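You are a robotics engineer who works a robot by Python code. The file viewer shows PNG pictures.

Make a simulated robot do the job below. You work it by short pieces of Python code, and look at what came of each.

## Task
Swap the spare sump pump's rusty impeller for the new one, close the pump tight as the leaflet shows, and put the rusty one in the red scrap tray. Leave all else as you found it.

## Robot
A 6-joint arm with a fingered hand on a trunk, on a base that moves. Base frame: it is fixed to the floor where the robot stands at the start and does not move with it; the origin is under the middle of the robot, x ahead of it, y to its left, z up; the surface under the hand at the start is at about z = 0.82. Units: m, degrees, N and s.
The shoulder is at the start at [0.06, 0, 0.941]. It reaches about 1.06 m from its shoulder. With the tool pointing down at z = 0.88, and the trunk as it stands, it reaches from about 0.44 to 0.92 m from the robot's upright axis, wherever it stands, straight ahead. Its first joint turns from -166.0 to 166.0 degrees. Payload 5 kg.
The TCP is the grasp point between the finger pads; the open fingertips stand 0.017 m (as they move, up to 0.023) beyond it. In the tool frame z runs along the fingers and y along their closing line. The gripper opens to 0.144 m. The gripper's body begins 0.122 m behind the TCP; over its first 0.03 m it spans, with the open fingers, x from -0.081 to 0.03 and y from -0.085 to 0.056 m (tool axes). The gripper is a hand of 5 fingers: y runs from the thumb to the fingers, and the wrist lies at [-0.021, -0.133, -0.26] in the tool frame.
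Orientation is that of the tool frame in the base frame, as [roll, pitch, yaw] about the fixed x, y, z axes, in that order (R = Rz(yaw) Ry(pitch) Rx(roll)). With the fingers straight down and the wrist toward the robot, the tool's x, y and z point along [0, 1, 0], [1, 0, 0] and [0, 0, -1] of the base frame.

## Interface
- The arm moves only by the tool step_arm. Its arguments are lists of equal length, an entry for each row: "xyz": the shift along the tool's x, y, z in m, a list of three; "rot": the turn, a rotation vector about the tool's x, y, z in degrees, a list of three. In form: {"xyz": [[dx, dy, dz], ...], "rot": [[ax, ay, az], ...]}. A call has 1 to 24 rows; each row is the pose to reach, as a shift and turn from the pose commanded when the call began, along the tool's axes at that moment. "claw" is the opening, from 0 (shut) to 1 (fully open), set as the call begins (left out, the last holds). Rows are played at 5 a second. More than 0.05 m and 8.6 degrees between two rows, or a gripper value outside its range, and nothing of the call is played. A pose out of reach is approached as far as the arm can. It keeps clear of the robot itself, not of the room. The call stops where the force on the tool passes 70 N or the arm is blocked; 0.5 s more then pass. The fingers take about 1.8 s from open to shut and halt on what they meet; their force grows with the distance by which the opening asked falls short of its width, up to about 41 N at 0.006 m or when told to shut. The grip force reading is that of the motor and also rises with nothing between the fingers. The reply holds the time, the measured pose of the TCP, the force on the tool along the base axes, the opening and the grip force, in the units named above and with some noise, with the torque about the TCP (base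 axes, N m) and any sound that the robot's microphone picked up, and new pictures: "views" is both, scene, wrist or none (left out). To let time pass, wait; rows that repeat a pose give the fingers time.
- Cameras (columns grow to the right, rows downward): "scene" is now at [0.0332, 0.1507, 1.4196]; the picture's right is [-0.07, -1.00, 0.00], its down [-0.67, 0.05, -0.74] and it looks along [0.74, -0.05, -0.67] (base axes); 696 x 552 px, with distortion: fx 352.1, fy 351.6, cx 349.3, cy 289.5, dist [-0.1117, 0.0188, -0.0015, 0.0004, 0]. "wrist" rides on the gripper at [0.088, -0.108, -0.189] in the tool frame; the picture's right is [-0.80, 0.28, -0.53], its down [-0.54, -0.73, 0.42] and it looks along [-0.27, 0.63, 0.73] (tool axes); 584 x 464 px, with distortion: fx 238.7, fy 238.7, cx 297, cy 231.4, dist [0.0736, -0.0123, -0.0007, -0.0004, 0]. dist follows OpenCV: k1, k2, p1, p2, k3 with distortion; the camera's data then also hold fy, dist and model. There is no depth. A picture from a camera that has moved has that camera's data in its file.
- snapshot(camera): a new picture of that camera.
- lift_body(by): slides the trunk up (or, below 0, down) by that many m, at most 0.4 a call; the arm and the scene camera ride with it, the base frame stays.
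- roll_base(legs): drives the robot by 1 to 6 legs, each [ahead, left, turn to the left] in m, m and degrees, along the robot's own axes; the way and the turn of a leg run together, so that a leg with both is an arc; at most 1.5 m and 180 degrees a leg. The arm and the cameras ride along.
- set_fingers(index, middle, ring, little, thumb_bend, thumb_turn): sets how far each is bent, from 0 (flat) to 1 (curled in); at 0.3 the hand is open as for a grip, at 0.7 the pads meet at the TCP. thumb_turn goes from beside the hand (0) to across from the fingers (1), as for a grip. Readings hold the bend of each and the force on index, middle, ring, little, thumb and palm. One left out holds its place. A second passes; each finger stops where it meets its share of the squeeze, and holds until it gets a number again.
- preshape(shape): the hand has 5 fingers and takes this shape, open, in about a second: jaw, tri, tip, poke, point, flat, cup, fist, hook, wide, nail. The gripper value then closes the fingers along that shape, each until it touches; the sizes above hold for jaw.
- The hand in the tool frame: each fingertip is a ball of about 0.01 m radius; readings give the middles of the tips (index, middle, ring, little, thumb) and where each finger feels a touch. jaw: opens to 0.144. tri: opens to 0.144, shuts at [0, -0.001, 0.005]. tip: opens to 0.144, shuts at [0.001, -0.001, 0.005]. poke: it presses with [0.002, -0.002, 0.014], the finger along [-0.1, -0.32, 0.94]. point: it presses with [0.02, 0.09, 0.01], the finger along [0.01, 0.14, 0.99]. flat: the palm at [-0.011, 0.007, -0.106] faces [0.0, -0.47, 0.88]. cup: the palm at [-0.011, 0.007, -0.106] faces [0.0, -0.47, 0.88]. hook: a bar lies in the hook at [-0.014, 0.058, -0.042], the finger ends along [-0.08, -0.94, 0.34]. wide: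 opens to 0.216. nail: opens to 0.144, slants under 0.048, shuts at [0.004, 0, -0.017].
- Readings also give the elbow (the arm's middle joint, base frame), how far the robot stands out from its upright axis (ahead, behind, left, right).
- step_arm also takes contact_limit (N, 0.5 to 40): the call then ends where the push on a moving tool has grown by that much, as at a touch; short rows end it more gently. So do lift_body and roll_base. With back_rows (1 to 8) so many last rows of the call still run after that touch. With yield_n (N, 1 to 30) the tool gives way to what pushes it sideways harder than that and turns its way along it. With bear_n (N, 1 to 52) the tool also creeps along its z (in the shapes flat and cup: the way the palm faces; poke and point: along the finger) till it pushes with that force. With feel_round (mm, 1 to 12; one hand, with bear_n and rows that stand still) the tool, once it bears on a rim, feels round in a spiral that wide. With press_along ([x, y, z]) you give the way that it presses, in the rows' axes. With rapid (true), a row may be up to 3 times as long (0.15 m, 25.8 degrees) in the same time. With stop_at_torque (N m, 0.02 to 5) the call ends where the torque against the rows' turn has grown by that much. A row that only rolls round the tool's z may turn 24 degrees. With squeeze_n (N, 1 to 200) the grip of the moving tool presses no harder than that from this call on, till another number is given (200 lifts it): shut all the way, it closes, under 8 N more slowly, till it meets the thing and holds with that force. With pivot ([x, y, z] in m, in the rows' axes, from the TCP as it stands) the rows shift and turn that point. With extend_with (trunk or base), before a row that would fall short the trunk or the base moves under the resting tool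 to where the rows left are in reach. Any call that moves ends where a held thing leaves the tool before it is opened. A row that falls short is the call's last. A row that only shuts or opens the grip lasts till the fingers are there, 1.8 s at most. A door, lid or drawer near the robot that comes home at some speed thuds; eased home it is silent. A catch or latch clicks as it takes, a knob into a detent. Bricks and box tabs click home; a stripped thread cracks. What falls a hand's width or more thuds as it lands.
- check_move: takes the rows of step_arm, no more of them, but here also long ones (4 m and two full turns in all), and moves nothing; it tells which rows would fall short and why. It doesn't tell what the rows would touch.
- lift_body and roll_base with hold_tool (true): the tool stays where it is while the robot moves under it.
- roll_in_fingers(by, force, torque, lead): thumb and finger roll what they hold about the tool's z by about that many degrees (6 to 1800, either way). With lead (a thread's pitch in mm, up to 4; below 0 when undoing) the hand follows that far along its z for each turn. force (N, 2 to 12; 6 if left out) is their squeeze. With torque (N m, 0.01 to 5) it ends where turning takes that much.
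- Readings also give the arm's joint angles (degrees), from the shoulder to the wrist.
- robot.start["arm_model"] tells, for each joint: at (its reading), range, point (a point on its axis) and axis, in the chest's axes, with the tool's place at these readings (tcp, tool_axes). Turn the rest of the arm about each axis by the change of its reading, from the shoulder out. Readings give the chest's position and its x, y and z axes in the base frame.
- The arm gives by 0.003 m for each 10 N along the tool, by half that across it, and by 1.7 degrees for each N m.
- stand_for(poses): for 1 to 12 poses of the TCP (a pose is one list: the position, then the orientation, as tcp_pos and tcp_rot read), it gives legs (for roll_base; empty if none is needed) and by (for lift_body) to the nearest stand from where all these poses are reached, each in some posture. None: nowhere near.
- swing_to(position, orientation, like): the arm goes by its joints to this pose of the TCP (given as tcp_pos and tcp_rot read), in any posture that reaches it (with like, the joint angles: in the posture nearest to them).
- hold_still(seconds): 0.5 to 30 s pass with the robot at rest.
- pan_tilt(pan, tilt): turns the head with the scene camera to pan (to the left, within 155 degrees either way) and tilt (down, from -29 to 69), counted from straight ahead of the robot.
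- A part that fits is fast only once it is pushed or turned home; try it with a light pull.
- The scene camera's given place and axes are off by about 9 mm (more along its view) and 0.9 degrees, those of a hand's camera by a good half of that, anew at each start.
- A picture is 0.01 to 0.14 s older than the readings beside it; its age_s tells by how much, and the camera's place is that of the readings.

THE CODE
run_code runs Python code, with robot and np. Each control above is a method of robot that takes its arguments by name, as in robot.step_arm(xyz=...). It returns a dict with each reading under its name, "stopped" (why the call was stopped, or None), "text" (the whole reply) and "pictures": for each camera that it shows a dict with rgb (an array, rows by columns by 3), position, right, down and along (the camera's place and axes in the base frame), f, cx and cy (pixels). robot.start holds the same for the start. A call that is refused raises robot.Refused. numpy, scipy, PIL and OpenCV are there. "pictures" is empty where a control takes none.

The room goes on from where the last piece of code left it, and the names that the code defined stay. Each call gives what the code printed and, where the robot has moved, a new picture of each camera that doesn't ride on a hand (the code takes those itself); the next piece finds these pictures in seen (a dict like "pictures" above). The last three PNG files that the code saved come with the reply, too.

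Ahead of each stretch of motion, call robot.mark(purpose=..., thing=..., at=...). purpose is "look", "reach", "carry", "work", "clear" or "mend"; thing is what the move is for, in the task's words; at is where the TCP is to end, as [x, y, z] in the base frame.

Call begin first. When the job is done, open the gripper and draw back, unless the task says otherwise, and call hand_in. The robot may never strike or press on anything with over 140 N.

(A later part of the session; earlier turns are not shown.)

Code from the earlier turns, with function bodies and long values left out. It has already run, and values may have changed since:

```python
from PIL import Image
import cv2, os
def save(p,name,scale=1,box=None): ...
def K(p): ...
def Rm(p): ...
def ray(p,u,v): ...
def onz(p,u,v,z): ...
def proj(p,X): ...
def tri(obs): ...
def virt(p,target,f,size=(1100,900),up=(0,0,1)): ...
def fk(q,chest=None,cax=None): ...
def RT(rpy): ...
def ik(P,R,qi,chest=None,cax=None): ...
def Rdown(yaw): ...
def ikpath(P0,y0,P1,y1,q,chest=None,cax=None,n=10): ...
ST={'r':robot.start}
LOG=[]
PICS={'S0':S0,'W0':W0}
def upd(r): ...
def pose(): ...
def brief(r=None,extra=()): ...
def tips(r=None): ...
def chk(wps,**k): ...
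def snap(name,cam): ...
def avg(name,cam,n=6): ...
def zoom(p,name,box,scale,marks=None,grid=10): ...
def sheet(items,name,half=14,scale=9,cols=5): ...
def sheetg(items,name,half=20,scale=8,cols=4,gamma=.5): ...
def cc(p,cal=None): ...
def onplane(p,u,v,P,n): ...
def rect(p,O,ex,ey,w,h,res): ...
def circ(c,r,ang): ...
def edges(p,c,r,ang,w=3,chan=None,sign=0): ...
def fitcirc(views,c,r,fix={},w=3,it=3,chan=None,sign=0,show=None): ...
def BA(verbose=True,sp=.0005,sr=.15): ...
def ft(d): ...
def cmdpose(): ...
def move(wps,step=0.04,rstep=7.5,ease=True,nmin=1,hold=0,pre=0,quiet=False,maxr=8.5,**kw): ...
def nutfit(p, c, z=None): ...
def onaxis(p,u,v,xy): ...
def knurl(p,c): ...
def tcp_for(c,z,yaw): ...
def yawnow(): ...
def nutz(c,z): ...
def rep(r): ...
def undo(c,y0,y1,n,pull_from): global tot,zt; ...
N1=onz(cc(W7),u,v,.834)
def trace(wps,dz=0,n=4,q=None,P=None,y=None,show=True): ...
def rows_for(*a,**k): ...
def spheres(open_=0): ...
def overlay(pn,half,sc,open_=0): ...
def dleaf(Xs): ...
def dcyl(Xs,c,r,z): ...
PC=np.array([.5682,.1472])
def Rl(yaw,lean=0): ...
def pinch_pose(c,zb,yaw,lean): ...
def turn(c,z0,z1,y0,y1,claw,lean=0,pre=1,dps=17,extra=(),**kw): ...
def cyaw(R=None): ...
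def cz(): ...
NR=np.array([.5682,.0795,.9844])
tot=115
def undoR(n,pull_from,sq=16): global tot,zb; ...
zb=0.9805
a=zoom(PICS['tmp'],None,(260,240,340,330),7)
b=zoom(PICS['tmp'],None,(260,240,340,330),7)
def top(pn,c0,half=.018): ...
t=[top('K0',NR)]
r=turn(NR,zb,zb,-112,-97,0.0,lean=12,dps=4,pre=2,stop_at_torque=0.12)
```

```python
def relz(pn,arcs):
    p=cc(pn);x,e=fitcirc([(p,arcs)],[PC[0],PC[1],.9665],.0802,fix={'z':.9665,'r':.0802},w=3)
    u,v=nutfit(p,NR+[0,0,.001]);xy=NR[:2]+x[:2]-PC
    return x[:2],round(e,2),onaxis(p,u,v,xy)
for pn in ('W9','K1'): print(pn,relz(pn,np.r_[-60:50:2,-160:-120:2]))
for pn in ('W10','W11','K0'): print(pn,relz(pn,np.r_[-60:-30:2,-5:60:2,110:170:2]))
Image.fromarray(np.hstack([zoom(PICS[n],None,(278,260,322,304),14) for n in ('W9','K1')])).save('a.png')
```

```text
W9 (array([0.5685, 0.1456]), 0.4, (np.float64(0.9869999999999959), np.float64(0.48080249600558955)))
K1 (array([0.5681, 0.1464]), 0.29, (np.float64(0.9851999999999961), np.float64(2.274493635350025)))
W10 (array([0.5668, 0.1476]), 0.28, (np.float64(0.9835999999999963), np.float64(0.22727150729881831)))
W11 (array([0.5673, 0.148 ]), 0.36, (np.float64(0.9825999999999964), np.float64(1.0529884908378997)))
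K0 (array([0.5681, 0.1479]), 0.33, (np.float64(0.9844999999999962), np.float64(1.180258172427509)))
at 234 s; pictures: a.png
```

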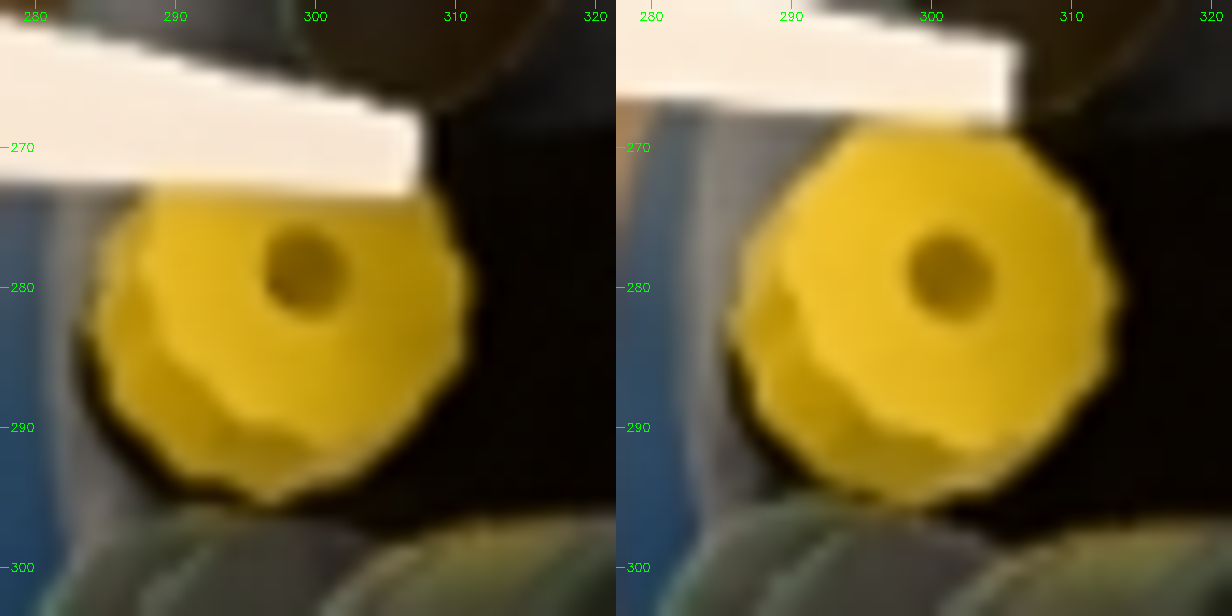

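```python
robot.mark(purpose='work',thing='right thumb nut: unscrew',at=[0.568,0.080,0.99])
r=turn(NR,zb,zb,-97,-48,0.0,lean=12,pre=0);rep(r);print(nutz(NR,.9855));avg('K3','wrist',3);t=[top('K3',NR+[0,0,.001])]
tot=595;zb=0.9815
def undoR(n,pull_from,sq=25):
    global zb,tot
    for i in range(n):
        r=turn(NR,cz(),zb,cyaw(),-117,0.25,lean=12,pre=1)
        if r['stopped'] or max(r['finger forces'])>1 or np.abs(r['force']).max()>2.5: rep(r)
        tot+=66;pull=tot>=pull_from
        r=turn(NR,zb,zb+.0002,-117,-48,0.0,lean=12,squeeze_n=sq,pre=2,dps=14,extra=[zb+.003]*2 if pull else ());rep(r);zb+=.00017
        nz=nutz(NR,.9844+tot/360*.001+(.0013 if pull else 0));print('   total',tot,'nut',*nz,'expected',round(.9844+tot/360*.001,4))
        t.append(top('tmp',np.r_[NR[:2],.9844+tot/360*.001]))
        if r['stopped']: return False
        if pull and r['force'][2]>-1.5: return True
    return False
undoR(3,9999)
Image.fromarray(np.hstack(t)).save('a.png')
```

```text
235.0 None [0.5671, 0.081, 0.9867] -48.0 F [1.0, 1.7, 2.0] Tz -0.07 w 0.0156 37.8 40.5 
(np.float64(0.9859), np.float64(0.6), np.float64(22.1))
240.6 None [0.5661, 0.0815, 0.9859] -48.1 F [-2.1, 1.8, -0.5] Tz -0.17 w 0.0175 21.8 26.9 
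   total 661 nut 0.9841 0.9 7.1 expected 0.9862
246.0 None [0.5671, 0.08, 0.9865] -48.3 F [-1.4, -1.4, 0.0] Tz -0.03 w 0.0162 24.4 22.6 
   total 727 nut 0.9853 0.5 27.0 expected 0.9864
251.9 None [0.5662, 0.0804, 0.9866] -48.0 F [-2.6, -0.3, -0.1] Tz -0.14 w 0.0188 23.4 23.8 
   total 793 nut 0.9869 0.8 25.5 expected 0.9866
at 252 s; pictures: scene, a.png
```

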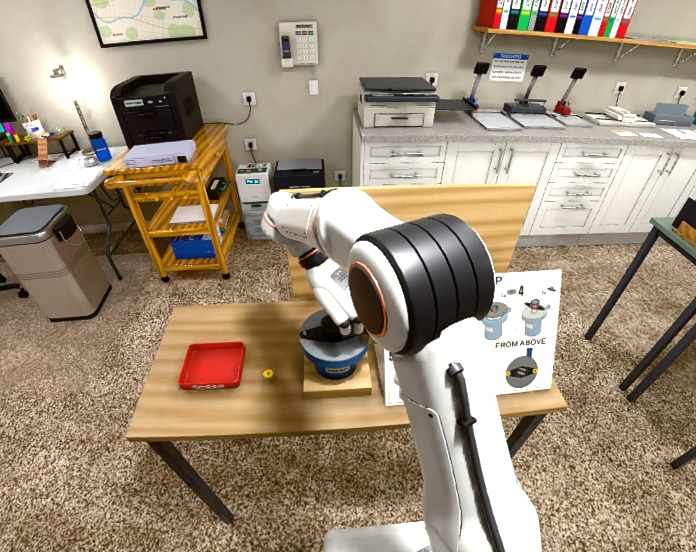

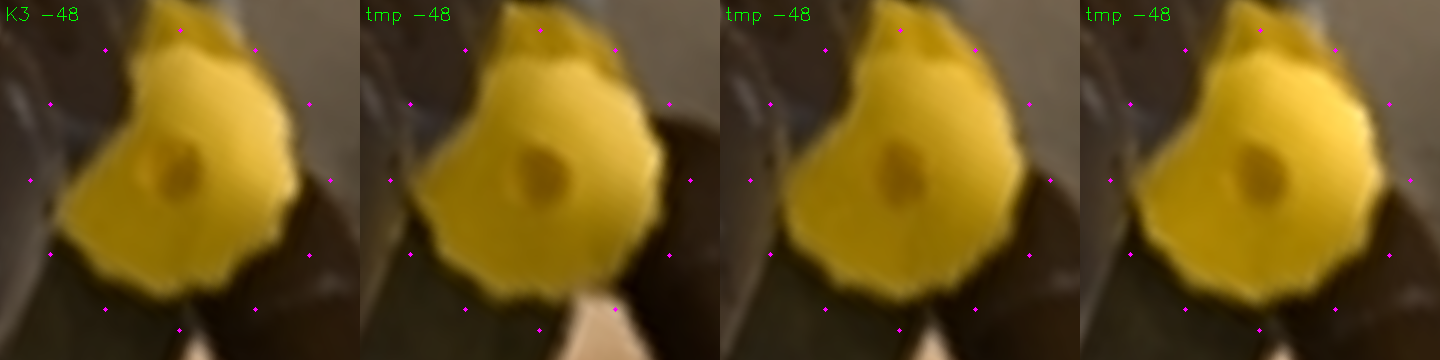

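```python
print([ (l['torque'][2],l.get('touch')) for l in LOG[-5:]])
zb=0.9840;t=[]
for i in range(4):
    undoR(1,9999,sq=18);print('     ',ST['r'].get('touch'))
Image.fromarray(np.hstack(t)).save('a.png')
```

```text
[(-0.17, [[0.0077, 0.0093, 0.0061], None, None, None, [0.0009, -0.0171, 0.0083]]), (-0.03, None), (-0.03, [[-0.0001, 0.0096, 0.006], None, None, None, [0.0028, -0.0138, 0.0047]]), (0.01, None), (-0.14, [[0.0013, 0.0108, 0.0049], None, None, None, [0.0015, -0.0169, 0.0074]])]
257.5 None [0.5664, 0.0795, 0.9886] -48.0 F [-0.9, -3.4, -0.2] Tz -0.03 w 0.0173 18.3 15.1 
   total 859 nut 0.9851 0.8 0.1 expected 0.9868
      [[0.0015, 0.0101, 0.0058], None, None, None, [0.0019, -0.0142, 0.0039]]
263.1 None [0.5656, 0.0791, 0.9877] -47.9 F [-2.2, -1.4, -0.6] Tz 0.01 w 0.0186 17.7 15.3 
   total 925 nut 0.9868 1.0 0.9 expected 0.987
      [[0.0004, 0.0111, 0.0049], None, None, None, [0.0024, -0.0135, 0.0039]]
268.6 None [0.5667, 0.0791, 0.9893] -47.8 F [2.2, 0.0, 0.4] Tz -0.01 w 0.0178 15.9 17.0 
   total 991 nut 0.9846 0.1 1.2 expected 0.9872
      [[0.0005, 0.0099, 0.0061], None, None, None, [0.0033, -0.0139, 0.0054]]
274.1 None [0.5683, 0.0786, 0.9879] -47.8 F [0.2, -1.5, -0.4] Tz 0.0 w 0.0193 16.2 15.9 
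   total 1057 nut 0.9837 0.7 3.7 expected 0.9873
      [[0.0004, 0.0108, 0.0059], None, None, None, [0.0009, -0.0141, 0.0037]]
at 274 s; pictures: scene, a.png
```

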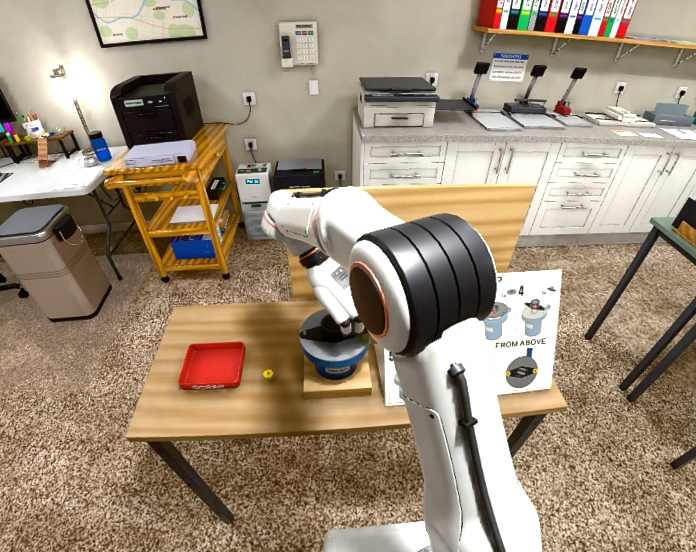

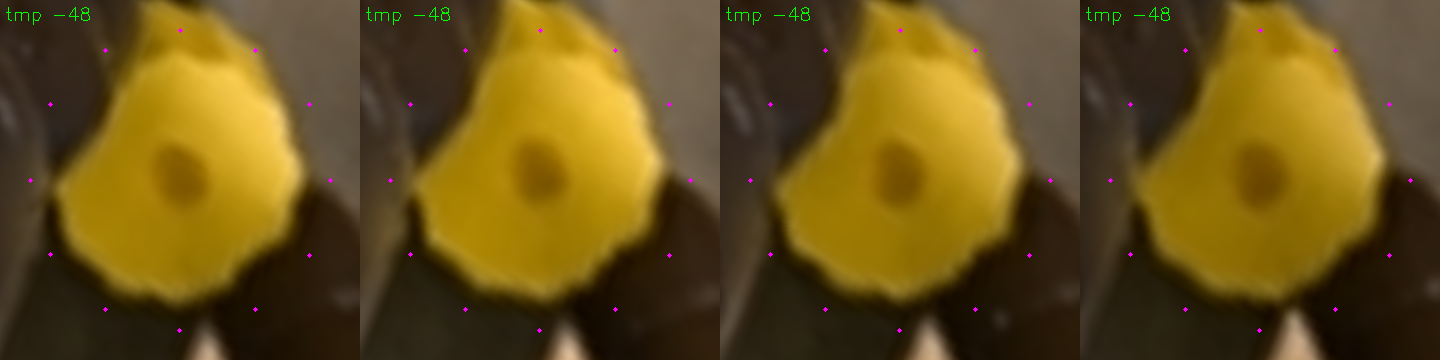

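```python
tot=1020;zb=0.9845;t=[]
def undoR(n,pull_from,sq=16):
    global zb,tot
    for i in range(n):
        r=turn(NR,cz(),zb,cyaw(),-114,0.24,lean=12,pre=1)
        if r['stopped'] or max(r['finger forces'])>1 or np.abs(r['force']).max()>2.5: rep(r)
        avg('K5','wrist',2)
        tot+=60;pull=tot>=pull_from
        r=turn(NR,zb,zb+.0002,-114,-50,0.0,lean=12,squeeze_n=sq,pre=1,dps=16,extra=[zb+.0035]*2 if pull else ());rep(r);zb+=.00017
        nz=nutz(NR,.9844+tot/360*.001+(.0013 if pull else 0));print('   total',tot,'nut',*nz)
        if r['stopped']: return False
        if pull and r['force'][2]>-1.5: return True
    return False
print(undoR(9,1290))
Image.fromarray(np.hstack([zoom(PICS[n],None,(272,255,328,310),9) for n in ('W9','K5','tmp')])).save('a.png')
```

```text
279.5 None [0.567, 0.0781, 0.9898] -50.0 F [3.0, -0.3, 0.4] Tz -0.03 w 0.0203 12.5 13.9 
   total 1080 nut 0.9862 0.9 29.7
284.7 None [0.5642, 0.0796, 0.9893] -50.0 F [-1.7, -1.6, 0.0] Tz -0.05 w 0.0199 15.6 13.9 
   total 1140 nut 0.9849 1.1 27.2
289.9 None [0.5656, 0.0786, 0.9894] -50.0 F [-0.9, -1.5, 0.3] Tz 0.0 w 0.017 15.2 13.6 
   total 1200 nut 0.9881 2.0 26.3
294.9 None [0.5657, 0.0787, 0.9898] -49.8 F [-0.5, -1.1, -0.4] Tz -0.01 w 0.0195 15.7 14.2 
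   total 1260 nut 0.9867 0.6 27.3
299.9 None [0.5667, 0.0787, 0.9892] -50.1 F [-0.4, -2.1, -4.2] Tz -0.03 w 0.0176 14.5 12.5 
   total 1320 nut 0.9855 1.2 29.6
305.8 None [0.5644, 0.0787, 0.9915] -50.0 F [-0.2, -3.7, -6.4] Tz -0.09 w 0.0193 14.0 12.1 
   total 1380 nut 0.9866 0.5 27.9
311.1 None [0.5658, 0.0784, 0.9915] -50.1 F [-0.3, -2.8, -5.0] Tz -0.02 w 0.0191 15.1 12.7 
   total 1440 nut 0.9855 0.4 27.1
316.7 None [0.5665, 0.08, 0.9934] -50.0 F [-0.9, -1.2, 0.8] Tz 0.0 w 0.0178 15.1 14.6 
   total 1500 nut 0.9907 1.7 27.5
True
at 317 s; pictures: scene, a.png
```

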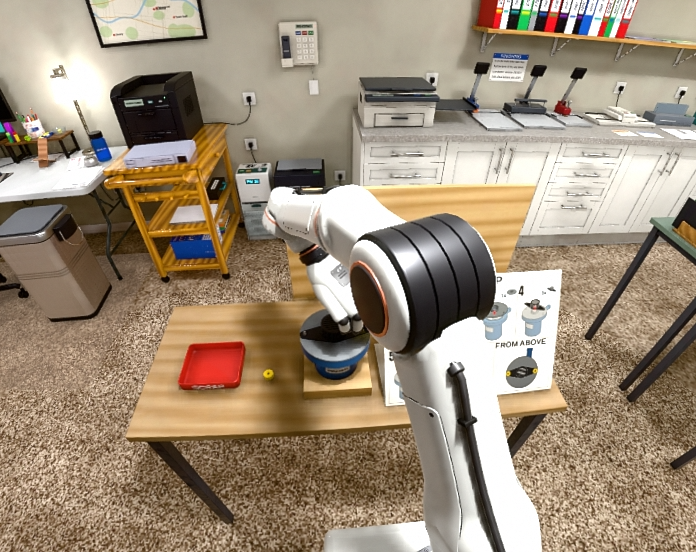

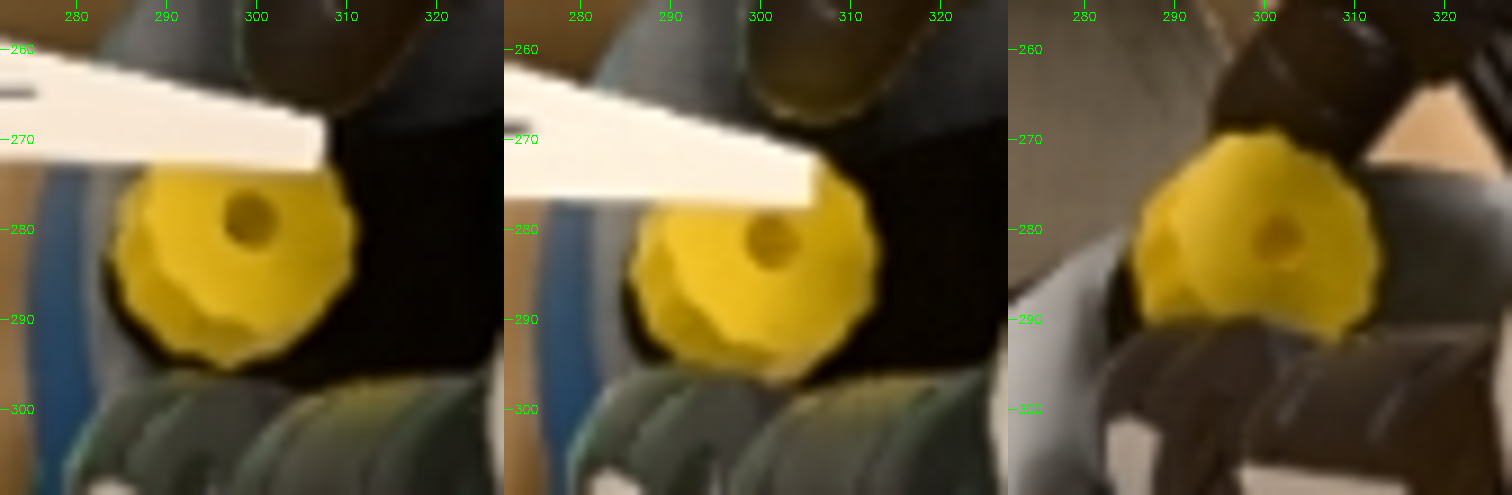

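```python
R2=Rl(-50,12)
robot.mark(purpose='carry',thing='right thumb nut to the table',at=[0.62,0.315,0.838])
wp=[([0.567,0.082,1.025],R2),([0.59,0.18,1.035],R2),([0.617,0.30,1.01],R2),([0.62,0.315,0.94],R2),([0.62,0.315,0.847],R2)]
chk(wp,step=[.012,.04,.04,.04,.035])
r=move(wp,step=[.012,.04,.04,.04,.035])
r=move([([0.62,0.315,0.830],R2)],step=0.004,ease=False,contact_limit=2.5);print(r['joint angles'],r.get('touch'))
W=avg('W12','wrist',3);zoom(W,'a.png',(230,220,370,350),7)
```

```text
14 would fall short: row 8, 9, 10, 11 (row 8: joint 5 at its end (1 is at the shoulder); short by 0.034 m and 0.0 degrees; another posture of the arm reaches the last pose; with extend_with the robot looks for a place from which the rows are in reach)
fingertips at the last pose, as now bent (base frame): [[0.609, 0.303, 0.842], [0.604, 0.339, 0.926], [0.59, 0.361, 0.931], [0.58, 0.375, 0.934], [0.639, 0.328, 0.844]]
{'t': 319.1, 'stopped': None, 'tcp_pos': [0.6025, 0.2422, 1.0272], 'tcp_rot': [-179.4, -12.1, -50.0], 'force': [-0.6, 0.6, -0.7], 'torque': [-0.03, 0.04, -0.02], 'grip_width': 0.0171, 'finger_force': 16.1, 'finger forces': [14.3, 0.0, 0.0, 0.1, 14.2, 0.1]}
Traceback (most recent call last):
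  File "code43", line 7, in <module>
    r=move([([0.62,0.315,0.830],R2)],step=0.004,ease=False,contact_limit=2.5);print(r['joint angles'],r.get('touch'))
  File "code19", line 28, in move
    assert len(xyz)<=24,len(xyz)
           ^^^^^^^^^^^^
AssertionError: 53
at 319 s; pictures: scene
```

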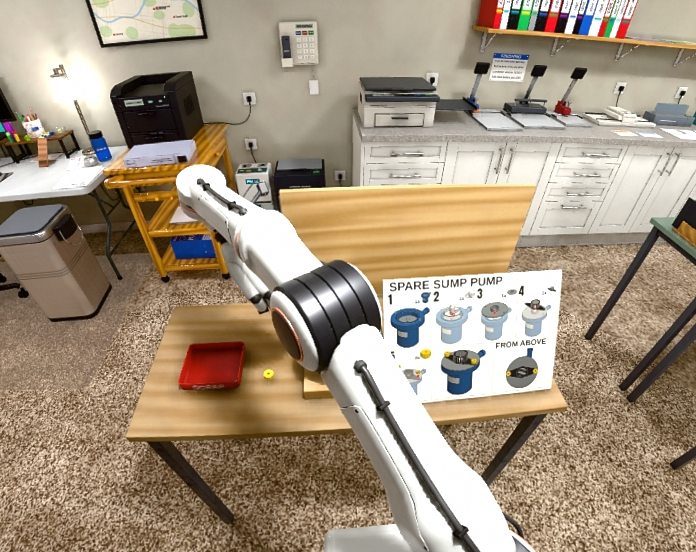

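```python
print(ST['r']['text'])
def dbox(Xs,lo,hi): return np.linalg.norm(np.maximum(0,np.maximum(np.array(lo)-Xs,Xs-np.array(hi))),axis=1)
def dcyl2(Xs,c,r,z0,z1): return np.hypot(np.clip(np.linalg.norm(Xs[:,:2]-c,axis=1)-r,0,None),np.maximum(0,np.maximum(Xs[:,2]-z1,z0-Xs[:,2])))
def clear(P,R,op=0.009,extra={}):
    s=np.vstack([spheres(op),[[.088,-.108,-.189,.03],[-.021,-.09,-.205,.05],[-.021,-.133,-.26,.055]]]);Xs=s[:,:3]@R.T+P
    d={'leaf':dleaf(Xs),'head':dcyl2(Xs,PC,.081,.925,.967),'block':dbox(Xs,[.487,.067,.82],[.648,.228,.854]),'tray':dbox(Xs,[.525,.385,.82],[.66,.54,.846]),'part':dbox(Xs,[.85,-.6,.82],[.87,.268,1.178]),'spout':dbox(Xs,[.63,.105,.925],[.71,.135,.96])}
    d.update({k:f(Xs) for k,f in extra.items()})
    return {k:round(float((v-s[:,3]).min()),3) for k,v in d.items()}
def gomove(wps,step=0.04,rstep=7.5,ease=True,nmin=1,maxr=8.5,**kw):
    xyz,rot=rows_for(wps,step,rstep,ease,nmin,maxr=maxr);t=robot.check_move(xyz=xyz,rot=rot)['text']
    if not t.startswith('every'): raise RuntimeError(t)
    return move(wps,step=step,rstep=rstep,ease=ease,nmin=nmin,maxr=maxr,**kw)
for y in (-30,-15,0,20,45):
    print(y,clear(np.array([.62,.315,.838]),Rl(y,12)),clear(np.array([.62,.315,.9]),Rl(y,12)))
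wp=[([0.615,0.295,1.01],Rl(-25,12)),([0.62,0.315,0.94],Rl(-12,12)),([0.62,0.315,0.847],Rl(-10,12))]
chk(wp,step=.035)
```

```text
t: 319.1
tcp_pos: [0.6025, 0.2422, 1.0272]
tcp_rot: [-179.4, -12.1, -50.0]
force: [-0.6, 0.6, -0.7]
torque: [-0.03, 0.04, -0.02]
grip_width: 0.0171
finger_force: 16.1
shape: tip
bend: [0.66, 1.0, 1.0, 1.0, 0.63, 1.0]
finger forces: [14.3, 0.0, 0.0, 0.1, 14.2, 0.1]
fingertips: [[0.0009, 0.0158, 0.0057], [-0.0118, -0.0028, -0.0829], [-0.0361, -0.0072, -0.0933], [-0.0516, -0.0081, -0.1003], [-0.0018, -0.0242, 0.0048]]
touch: [[0.0001, 0.0087, 0.0054], -, -, -, [-0.0011, -0.015, 0.0034]]
joint angles: [-32.8, 49.1, 0.0, 48.0, -88.2, 161.9, 101.4]
elbow: [0.308, 0.1577, 1.2917]
out of reach, approached as far as the arm can: row 8 (row 8: joint 5 at its end (1 is at the shoulder); short by 0.034 m and 0.0 degrees)
joints allow a turn about the tool's z of: [0.0, -160.0]
trunk travel left (down, up): [-0.5, 0.09]
robot x, y, heading: [0.0013, -0.0003, 0.0]
stands out: [0.741, 0.319, 0.451, 0.319]
chest position: [0.0023, 0.0019, 1.091]
chest axes: [[1.0, 0.0001, -0.0013], [-0.0001, 1.0, -0.0015], [0.0013, 0.0015, 1.0]]
head pan, tilt: [-4.1, 42.1]
-30 {'leaf': 0.229, 'head': 0.036, 'block': 0.032, 'tray': 0.021, 'part': 0.149, 'spout': 0.131} {'leaf': 0.22, 'head': 0.029, 'block': 0.064, 'tray': 0.055, 'part': 0.149, 'spout': 0.125}
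-15 {'leaf': 0.226, 'head': 0.033, 'block': 0.027, 'tray': 0.018, 'part': 0.18, 'spout': 0.123} {'leaf': 0.217, 'head': 0.026, 'block': 0.061, 'tray': 0.053, 'part': 0.18, 'spout': 0.116}
0 {'leaf': 0.221, 'head': 0.031, 'block': 0.025, 'tray': 0.018, 'part': 0.21, 'spout': 0.118} {'leaf': 0.217, 'head': 0.029, 'block': 0.06, 'tray': 0.052, 'part': 0.21, 'spout': 0.112}
20 {'leaf': 0.198, 'head': 0.012, 'block': 0.028, 'tray': 0.022, 'part': 0.2, 'spout': 0.116} {'leaf': 0.197, 'head': 0.016, 'block': 0.062, 'tray': 0.053, 'part': 0.2, 'spout': 0.115}
45 {'leaf': 0.178, 'head': -0.014, 'block': 0.02, 'tray': 0.032, 'part': 0.179, 'spout': 0.091} {'leaf': 0.173, 'head': -0.005, 'block': 0.069, 'tray': 0.058, 'part': 0.179, 'spout': 0.093}
10 every row is in reach
fingertips at the last pose, as now bent (base frame): [[0.619, 0.299, 0.841], [0.592, 0.323, 0.926], [0.567, 0.332, 0.93], [0.551, 0.336, 0.934], [0.624, 0.339, 0.843]]
at 319 s; pictures: scene
```

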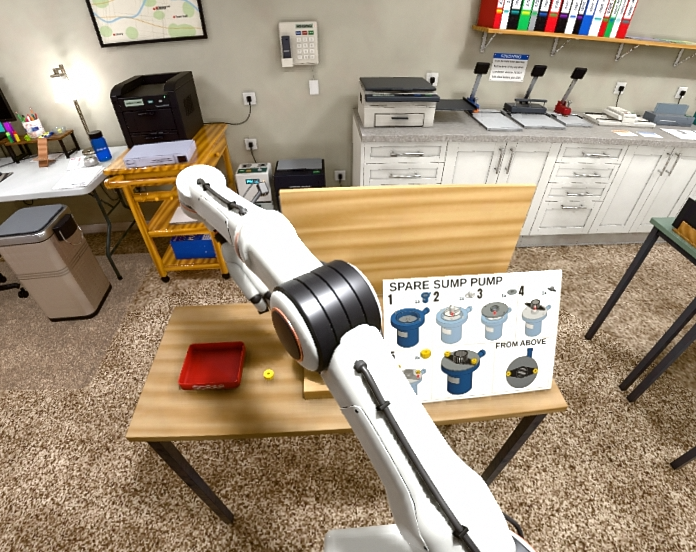

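```python
robot.mark(purpose='carry',thing='right thumb nut to the table',at=[0.62,0.315,0.838])
R2=Rl(-10,12)
r=gomove(wp,step=.035)
r=gomove([([0.62,0.315,0.830],R2)],step=0.004,ease=False,contact_limit=2.5);print(r['joint angles'],r.get('touch'))
W=avg('W12','wrist',3);zoom(W,'a.png',(230,220,370,350),7)
```

```text
{'t': 321.6, 'stopped': None, 'tcp_pos': [0.6189, 0.3136, 0.8454], 'tcp_rot': [179.9, -12.4, -10.1], 'force': [0.4, 0.6, -0.1], 'torque': [0.02, 0.0, -0.01], 'grip_width': 0.017, 'finger_force': 16.1, 'finger forces': [14.9, 0.0, 0.0, 0.0, 14.8, 0.1]}
{'t': 323.0, 'stopped': "stopped in row 5: the force on the tool changed by as much as was asked; the commanded pose now lies on the row's line, as far along as the tool got", 'tcp_pos': [0.6194, 0.3156, 0.8362], 'tcp_rot': [179.8, -12.1, -10.0], 'force': [0.0, 0.3, 1.0], 'torque': [0.04, -0.01, 0.05], 'grip_width': 0.0182, 'finger_force': 16.1, 'finger forces': [15.4, 0.0, 0.0, 0.0, 16.0, 0.0]}
[-42.1, 54.5, 0.0, 66.2, -62.5, 103.3, 123.7] [[0.0006, 0.0089, 0.0053], None, None, None, [0.0006, -0.0147, 0.0042]]
at 323 s; pictures: scene, a.png
```

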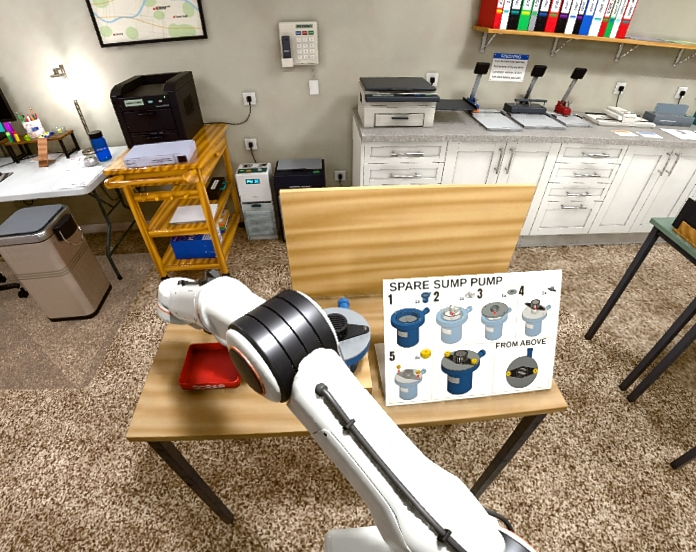

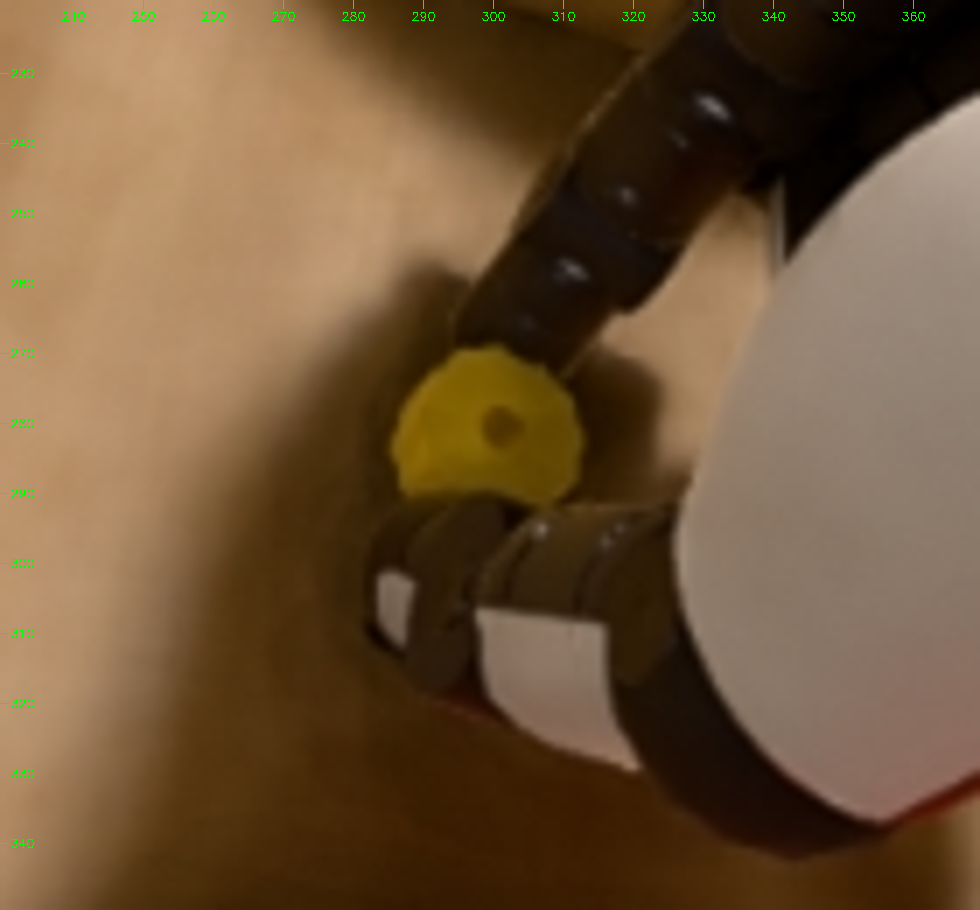

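```python
robot.mark(purpose='clear',thing='right thumb nut',at=[0.62,0.315,0.89])
r=gomove([([0.6195,0.3155,0.89],R2)],step=0.022,pre=1,claw=0.26)
W=avg('W13','wrist',3);u,v=nutfit(cc(W),[.6195,.3155,.834]);N2=onz(cc(W),u,v,.834);print('nut2',N2)
zoom(W,'a.png',(230,230,350,340),7,[(u,v)])
robot.mark(purpose='reach',thing='strainer bridge of the pump',at=[0.568,0.15,1.05])
r=gomove([([0.615,0.31,0.99],Rl(10,9)),([0.59,0.24,1.05],Rl(55,3)),([0.568,0.165,1.055],Rl(90))],step=0.04,rstep=8)
r=upd(robot.preshape(shape='tri'));print(r['text'])
W=avg('W14','wrist',3);save(W,'b.png',2)
```

```text
{'t': 325.3, 'stopped': None, 'tcp_pos': [0.6191, 0.3152, 0.89], 'tcp_rot': [179.8, -12.1, -10.0], 'force': [-0.5, 1.0, -0.3], 'torque': [0.01, 0.02, 0.0], 'grip_width': 0.0404, 'finger_force': 0.0, 'finger forces': [0.1, 0.1, 0.0, 0.0, 0.0, 0.1]}
nut2 [0.6139 0.3206 0.834 ]
{'t': 329.3, 'stopped': None, 'tcp_pos': [0.5674, 0.1654, 1.0538], 'tcp_rot': [-179.9, 0.1, 90.0], 'force': [-0.7, 0.2, -0.4], 'torque': [-0.01, -0.03, 0.02], 'grip_width': 0.0402, 'finger_force': 0.0, 'finger forces': [0.1, 0.0, 0.0, 0.0, 0.0, 0.0]}
t: 330.2
tcp_pos: [0.5679, 0.1653, 1.0539]
tcp_rot: [-179.9, 0.1, 90.0]
force: [-0.4, -0.2, 0.9]
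torque: [-0.02, -0.02, 0.02]
grip_width: 0.1349
finger_force: 0.1
shape: tri
bend: [0.31, 0.32, 0.95, 0.96, 0.34, 0.97]
finger forces: [0.0, 0.1, 0.0, 0.1, 0.1, 0.0]
fingertips: [[0.0111, 0.0797, 0.0054], [-0.0127, 0.0769, 0.0063], [-0.0363, -0.0107, -0.0778], [-0.0527, -0.0114, -0.0884], [-0.0003, -0.0823, 0.0036]]
joint angles: [-21.0, -4.7, 0.0, 118.7, -33.1, 38.3, 27.0]
elbow: [0.0692, 0.0039, 1.4461]
trunk travel left (down, up): [-0.5, 0.09]
robot x, y, heading: [0.0013, -0.0003, 0.0]
stands out: [0.674, 0.319, 0.319, 0.319]
chest position: [0.0006, 0.0003, 1.0889]
chest axes: [[1.0, 0.0, -0.0006], [0.0, 1.0, -0.0008], [0.0006, 0.0008, 1.0]]
head pan, tilt: [-4.1, 42.1]
at 330 s; pictures: scene, a.png, b.png
```

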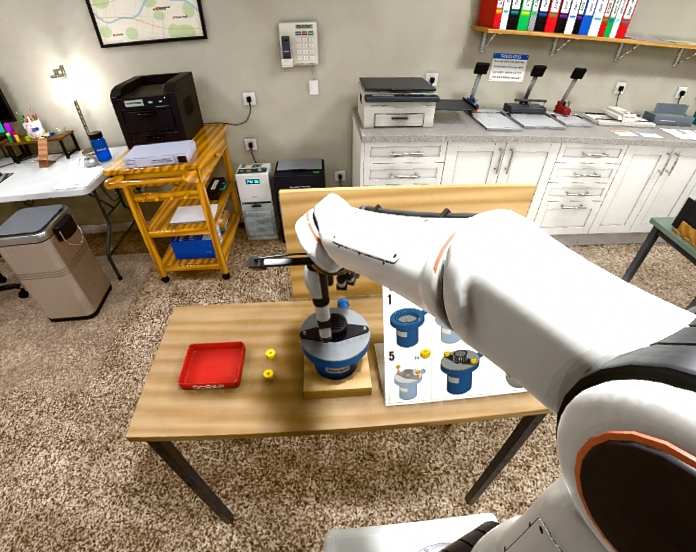

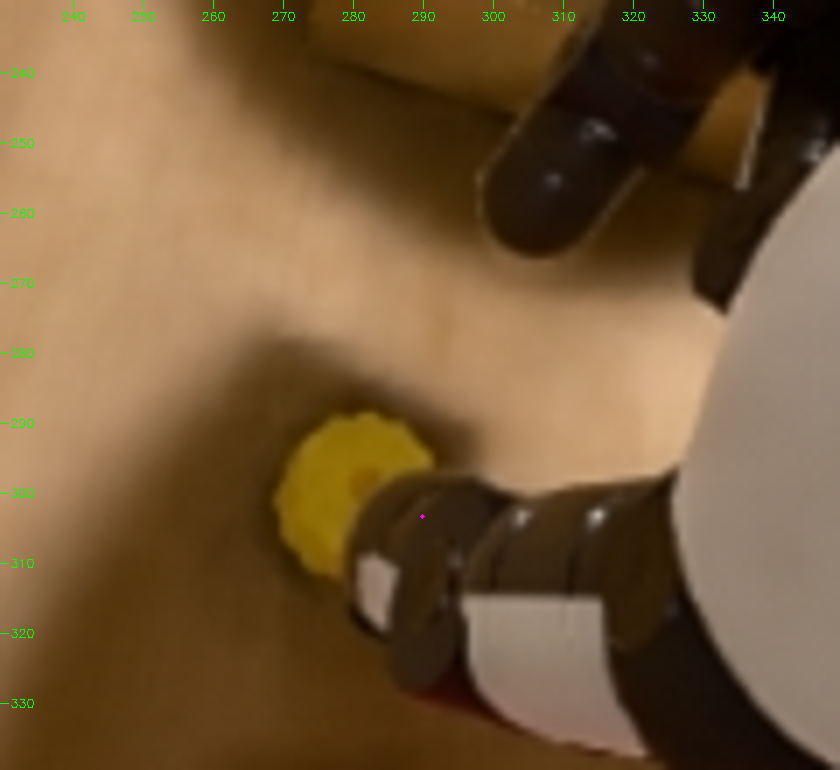

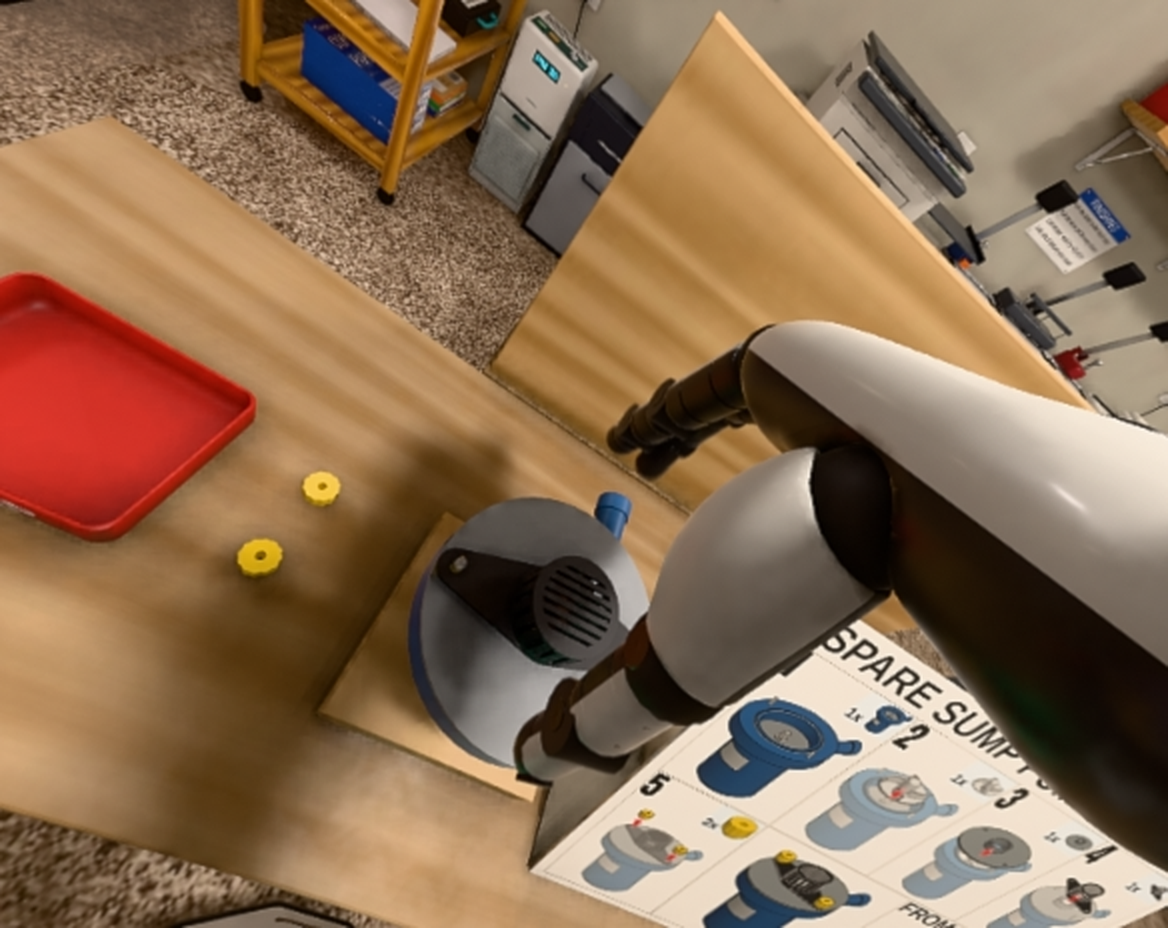

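```python
p=cc('W14');N1=onz(p,*nutfit(p,N1),.834);N2=onz(p,*nutfit(p,[.62,.316,.834]),.834);print(N1,N2)
robot.mark(purpose='reach',thing='strainer bridge of the pump',at=[0.569,0.1475,0.993])
r=gomove([([0.569,0.149,1.025],90),([0.569,0.1475,0.9935],90)],step=0.02,claw=0.55);print(tips())
avg('B0','wrist',3)
r=gomove([(cmdpose()[0],90)],claw=0.0,squeeze_n=14,hold=1);print(r['fingertips'],r.get('touch'))
avg('B1','wrist',4);GB=pose()
robot.mark(purpose='carry',thing='strainer bridge to the table',at=[0.465,0.33,0.847])
r=gomove([(cmdpose()[0]+[0,0,.03],90)],step=.006,contact_limit=8)
avg('B2','wrist',4)
Image.fromarray(np.hstack([zoom(PICS[n],None,(200,210,380,390),4) for n in ('B0','B1','B2')])).save('a.png');os.remove('b.png')
```

```text
[0.5597 0.3171 0.834 ] [0.625  0.3167 0.834 ]
{'t': 332.3, 'stopped': None, 'tcp_pos': [0.5681, 0.147, 0.9921], 'tcp_rot': [-179.9, 0.1, 89.9], 'force': [-0.4, -0.3, -1.0], 'torque': [0.0, 0.0, 0.02], 'grip_width': 0.0775, 'finger_force': 0.1, 'finger forces': [0.1, 0.0, 0.1, 0.0, 0.1, 0.0]}
[[0.6164 0.1598 0.9857]
 [0.616  0.1334 0.9869]
 [0.5588 0.1114 1.0717]
 [0.5555 0.096  1.0816]
 [0.5193 0.1475 0.9885]]
{'t': 334.0, 'stopped': None, 'tcp_pos': [0.5667, 0.1466, 0.9941], 'tcp_rot': [-179.9, 0.1, 89.9], 'force': [-0.3, -0.9, 0.2], 'torque': [0.02, -0.03, -0.02], 'grip_width': 0.0487, 'finger_force': 13.8, 'finger forces': [5.9, 5.4, 0.1, 0.0, 11.6, 0.0]}
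[[0.0124, 0.0345, 0.006], [-0.0128, 0.033, 0.0049], [-0.0351, -0.0098, -0.0829], [-0.0511, -0.0111, -0.0926], [0.0005, -0.037, 0.0038]] [[0.0096, 0.027, 0.0057], [-0.0117, 0.0262, 0.0047], None, None, [0.0004, -0.0287, 0.0039]]
{'t': 335.7, 'stopped': None, 'tcp_pos': [0.5678, 0.1473, 1.0235], 'tcp_rot': [-180.0, 0.1, 90.0], 'force': [-0.4, -1.0, -0.5], 'torque': [-0.04, 0.02, 0.0], 'grip_width': 0.0474, 'finger_force': 14.2, 'finger forces': [6.5, 7.4, 0.0, 0.0, 13.8, 0.1]}
at 336 s; pictures: scene
```

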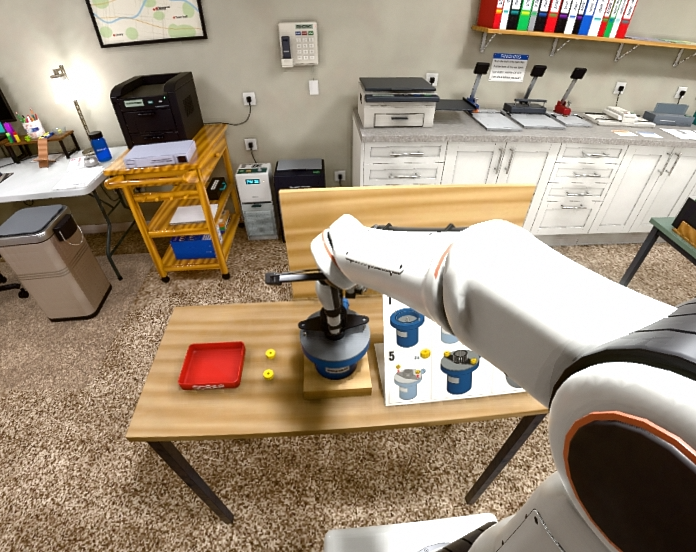

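```python
Image.fromarray(np.hstack([zoom(PICS[n],None,(200,210,380,390),4) for n in ('B1','B2')])).save('g1.png')
S=avg('S7','scene');zoom(S,'g2.png',(285,290,385,385),9)
```

```text
at 336 s; pictures: g1.png, g2.png
```

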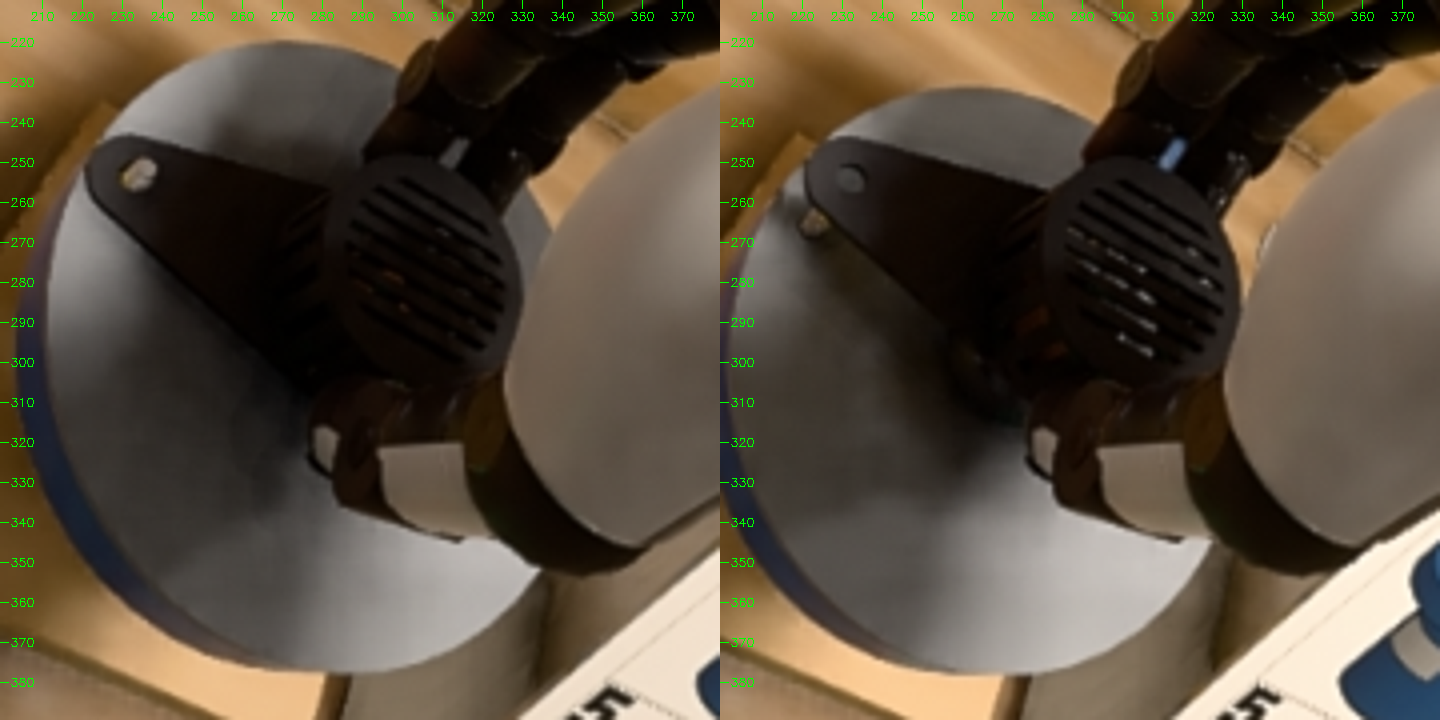

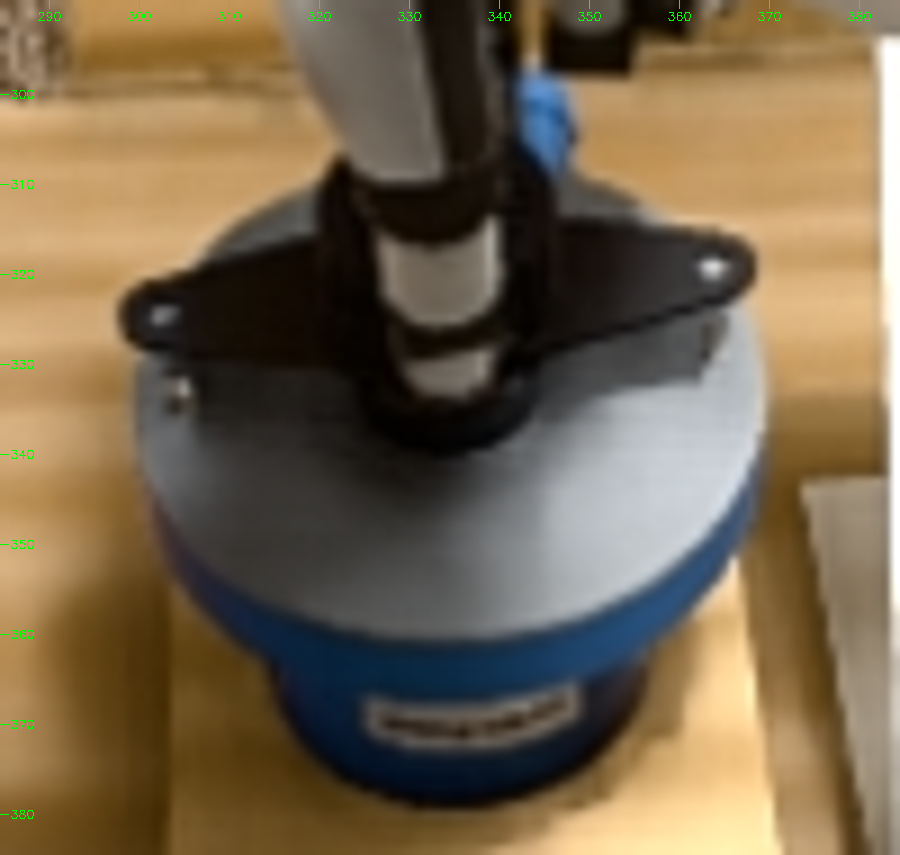

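```python
print(clear(np.array([.467,.33,.847]),Rl(90),.028))
r=gomove([([0.565,0.152,1.042],90),([0.50,0.265,1.035],90),([0.467,0.33,0.965],90),([0.467,0.33,0.857],90)],step=[.018,.04,.04,.035])
r=gomove([([0.467,0.33,0.838],90)],step=0.004,ease=False,contact_limit=3);print(r['joint angles'])
avg('B3','wrist',3);PB=pose();zoom(PICS['B3'],'a.png',(200,210,380,390),5)
for f in ('g1.png','g2.png'): os.rename(f,f+'.old')
```

```text
{'leaf': 0.207, 'head': 0.038, 'block': 0.052, 'tray': 0.042, 'part': 0.312, 'spout': 0.166}
{'t': 338.6, 'stopped': None, 'tcp_pos': [0.4682, 0.3302, 0.8584], 'tcp_rot': [-179.9, 0.1, 90.0], 'force': [0.0, -0.6, -0.4], 'torque': [0.05, 0.0, 0.0], 'grip_width': 0.0473, 'finger_force': 13.8, 'finger forces': [6.5, 7.3, 0.1, 0.1, 13.4, 0.0]}
{'t': 340.1, 'stopped': "stopped in row 5: the force on the tool changed by as much as was asked; the commanded pose now lies on the row's line, as far along as the tool got", 'tcp_pos': [0.4686, 0.3304, 0.8449], 'tcp_rot': [-179.9, 0.1, 90.0], 'force': [-0.5, 0.0, 0.4], 'torque': [0.01, 0.01, 0.0], 'grip_width': 0.0479, 'finger_force': 14.2, 'finger forces': [7.9, 6.9, 0.0, 0.0, 14.4, 0.0]}
[-48.4, 17.3, 0.0, 127.2, -81.1, 32.5, 104.5]
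at 340 s; pictures: scene, a.png
```

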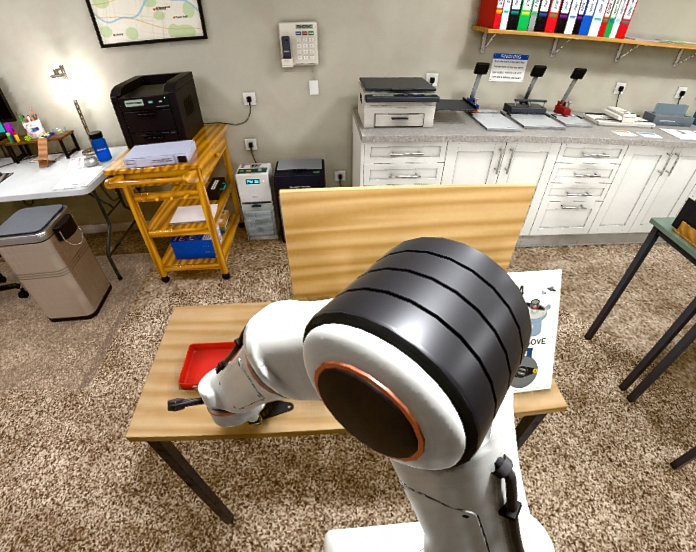

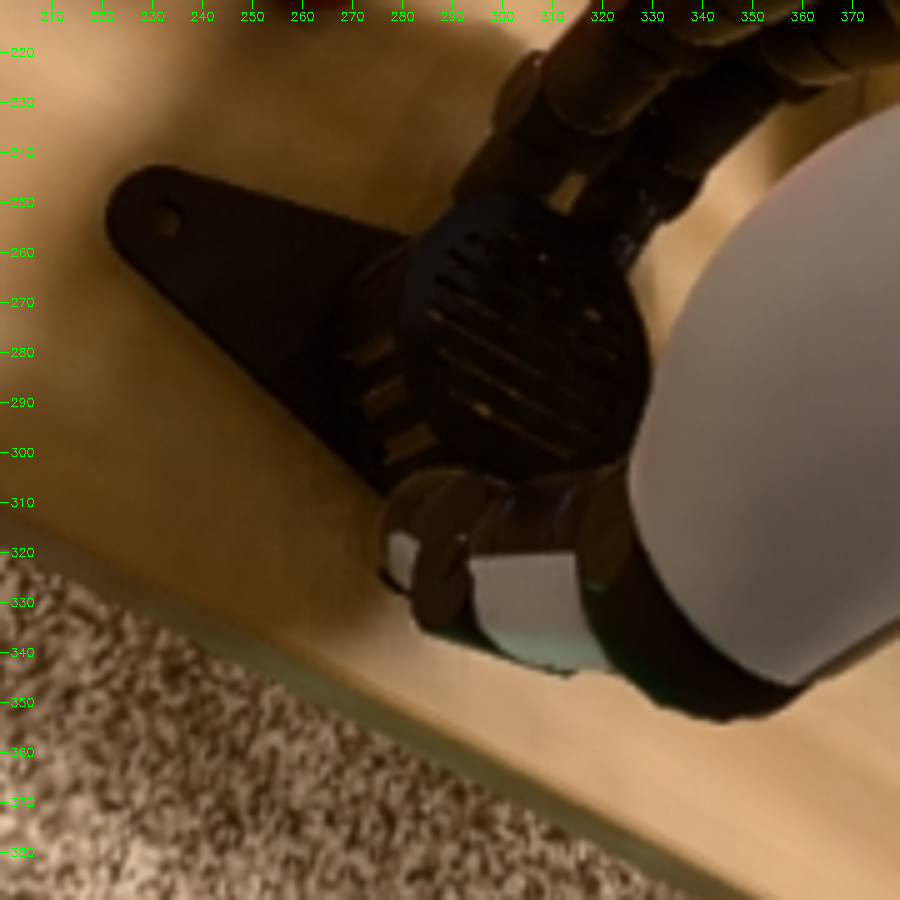

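```python
PBc=cmdpose()[0]
robot.mark(purpose='clear',thing='strainer bridge',at=[0.468,0.33,0.9])
r=gomove([(PBc+[0,0,.05],90)],step=0.025,pre=1,claw=0.53)
avg('B4','wrist',3)
robot.mark(purpose='reach',thing='cover of the pump',at=[0.568,0.148,1.04])
r=gomove([([0.475,0.32,0.99],90),([0.52,0.24,1.04],90),([0.566,0.155,1.045],90)],step=0.04,claw=0.53)
W=avg('C0','wrist',4);S=avg('S8','scene')
zoom(W,'a.png',(200,230,350,390),6);zoom(S,'b.png',(285,290,385,385),9);zoom(PICS['B4'],'c.png',(180,210,360,390),4)
```

```text
{'t': 342.6, 'stopped': None, 'tcp_pos': [0.4652, 0.3309, 0.8931], 'tcp_rot': [-180.0, 0.1, 90.0], 'force': [0.6, -0.7, -0.4], 'torque': [-0.02, 0.03, 0.01], 'grip_width': 0.0762, 'finger_force': 0.1, 'finger forces': [0.1, 0.0, 0.0, 0.0, 0.1, 0.0]}
{'t': 344.9, 'stopped': None, 'tcp_pos': [0.5663, 0.1539, 1.0454], 'tcp_rot': [-179.8, -0.1, 90.0], 'force': [-1.2, 0.1, 0.3], 'torque': [0.01, -0.01, 0.0], 'grip_width': 0.0764, 'finger_force': 0.2, 'finger forces': [0.0, 0.0, 0.0, 0.0, 0.0, 0.1]}
at 345 s; pictures: scene, a.png, b.png, c.png
```

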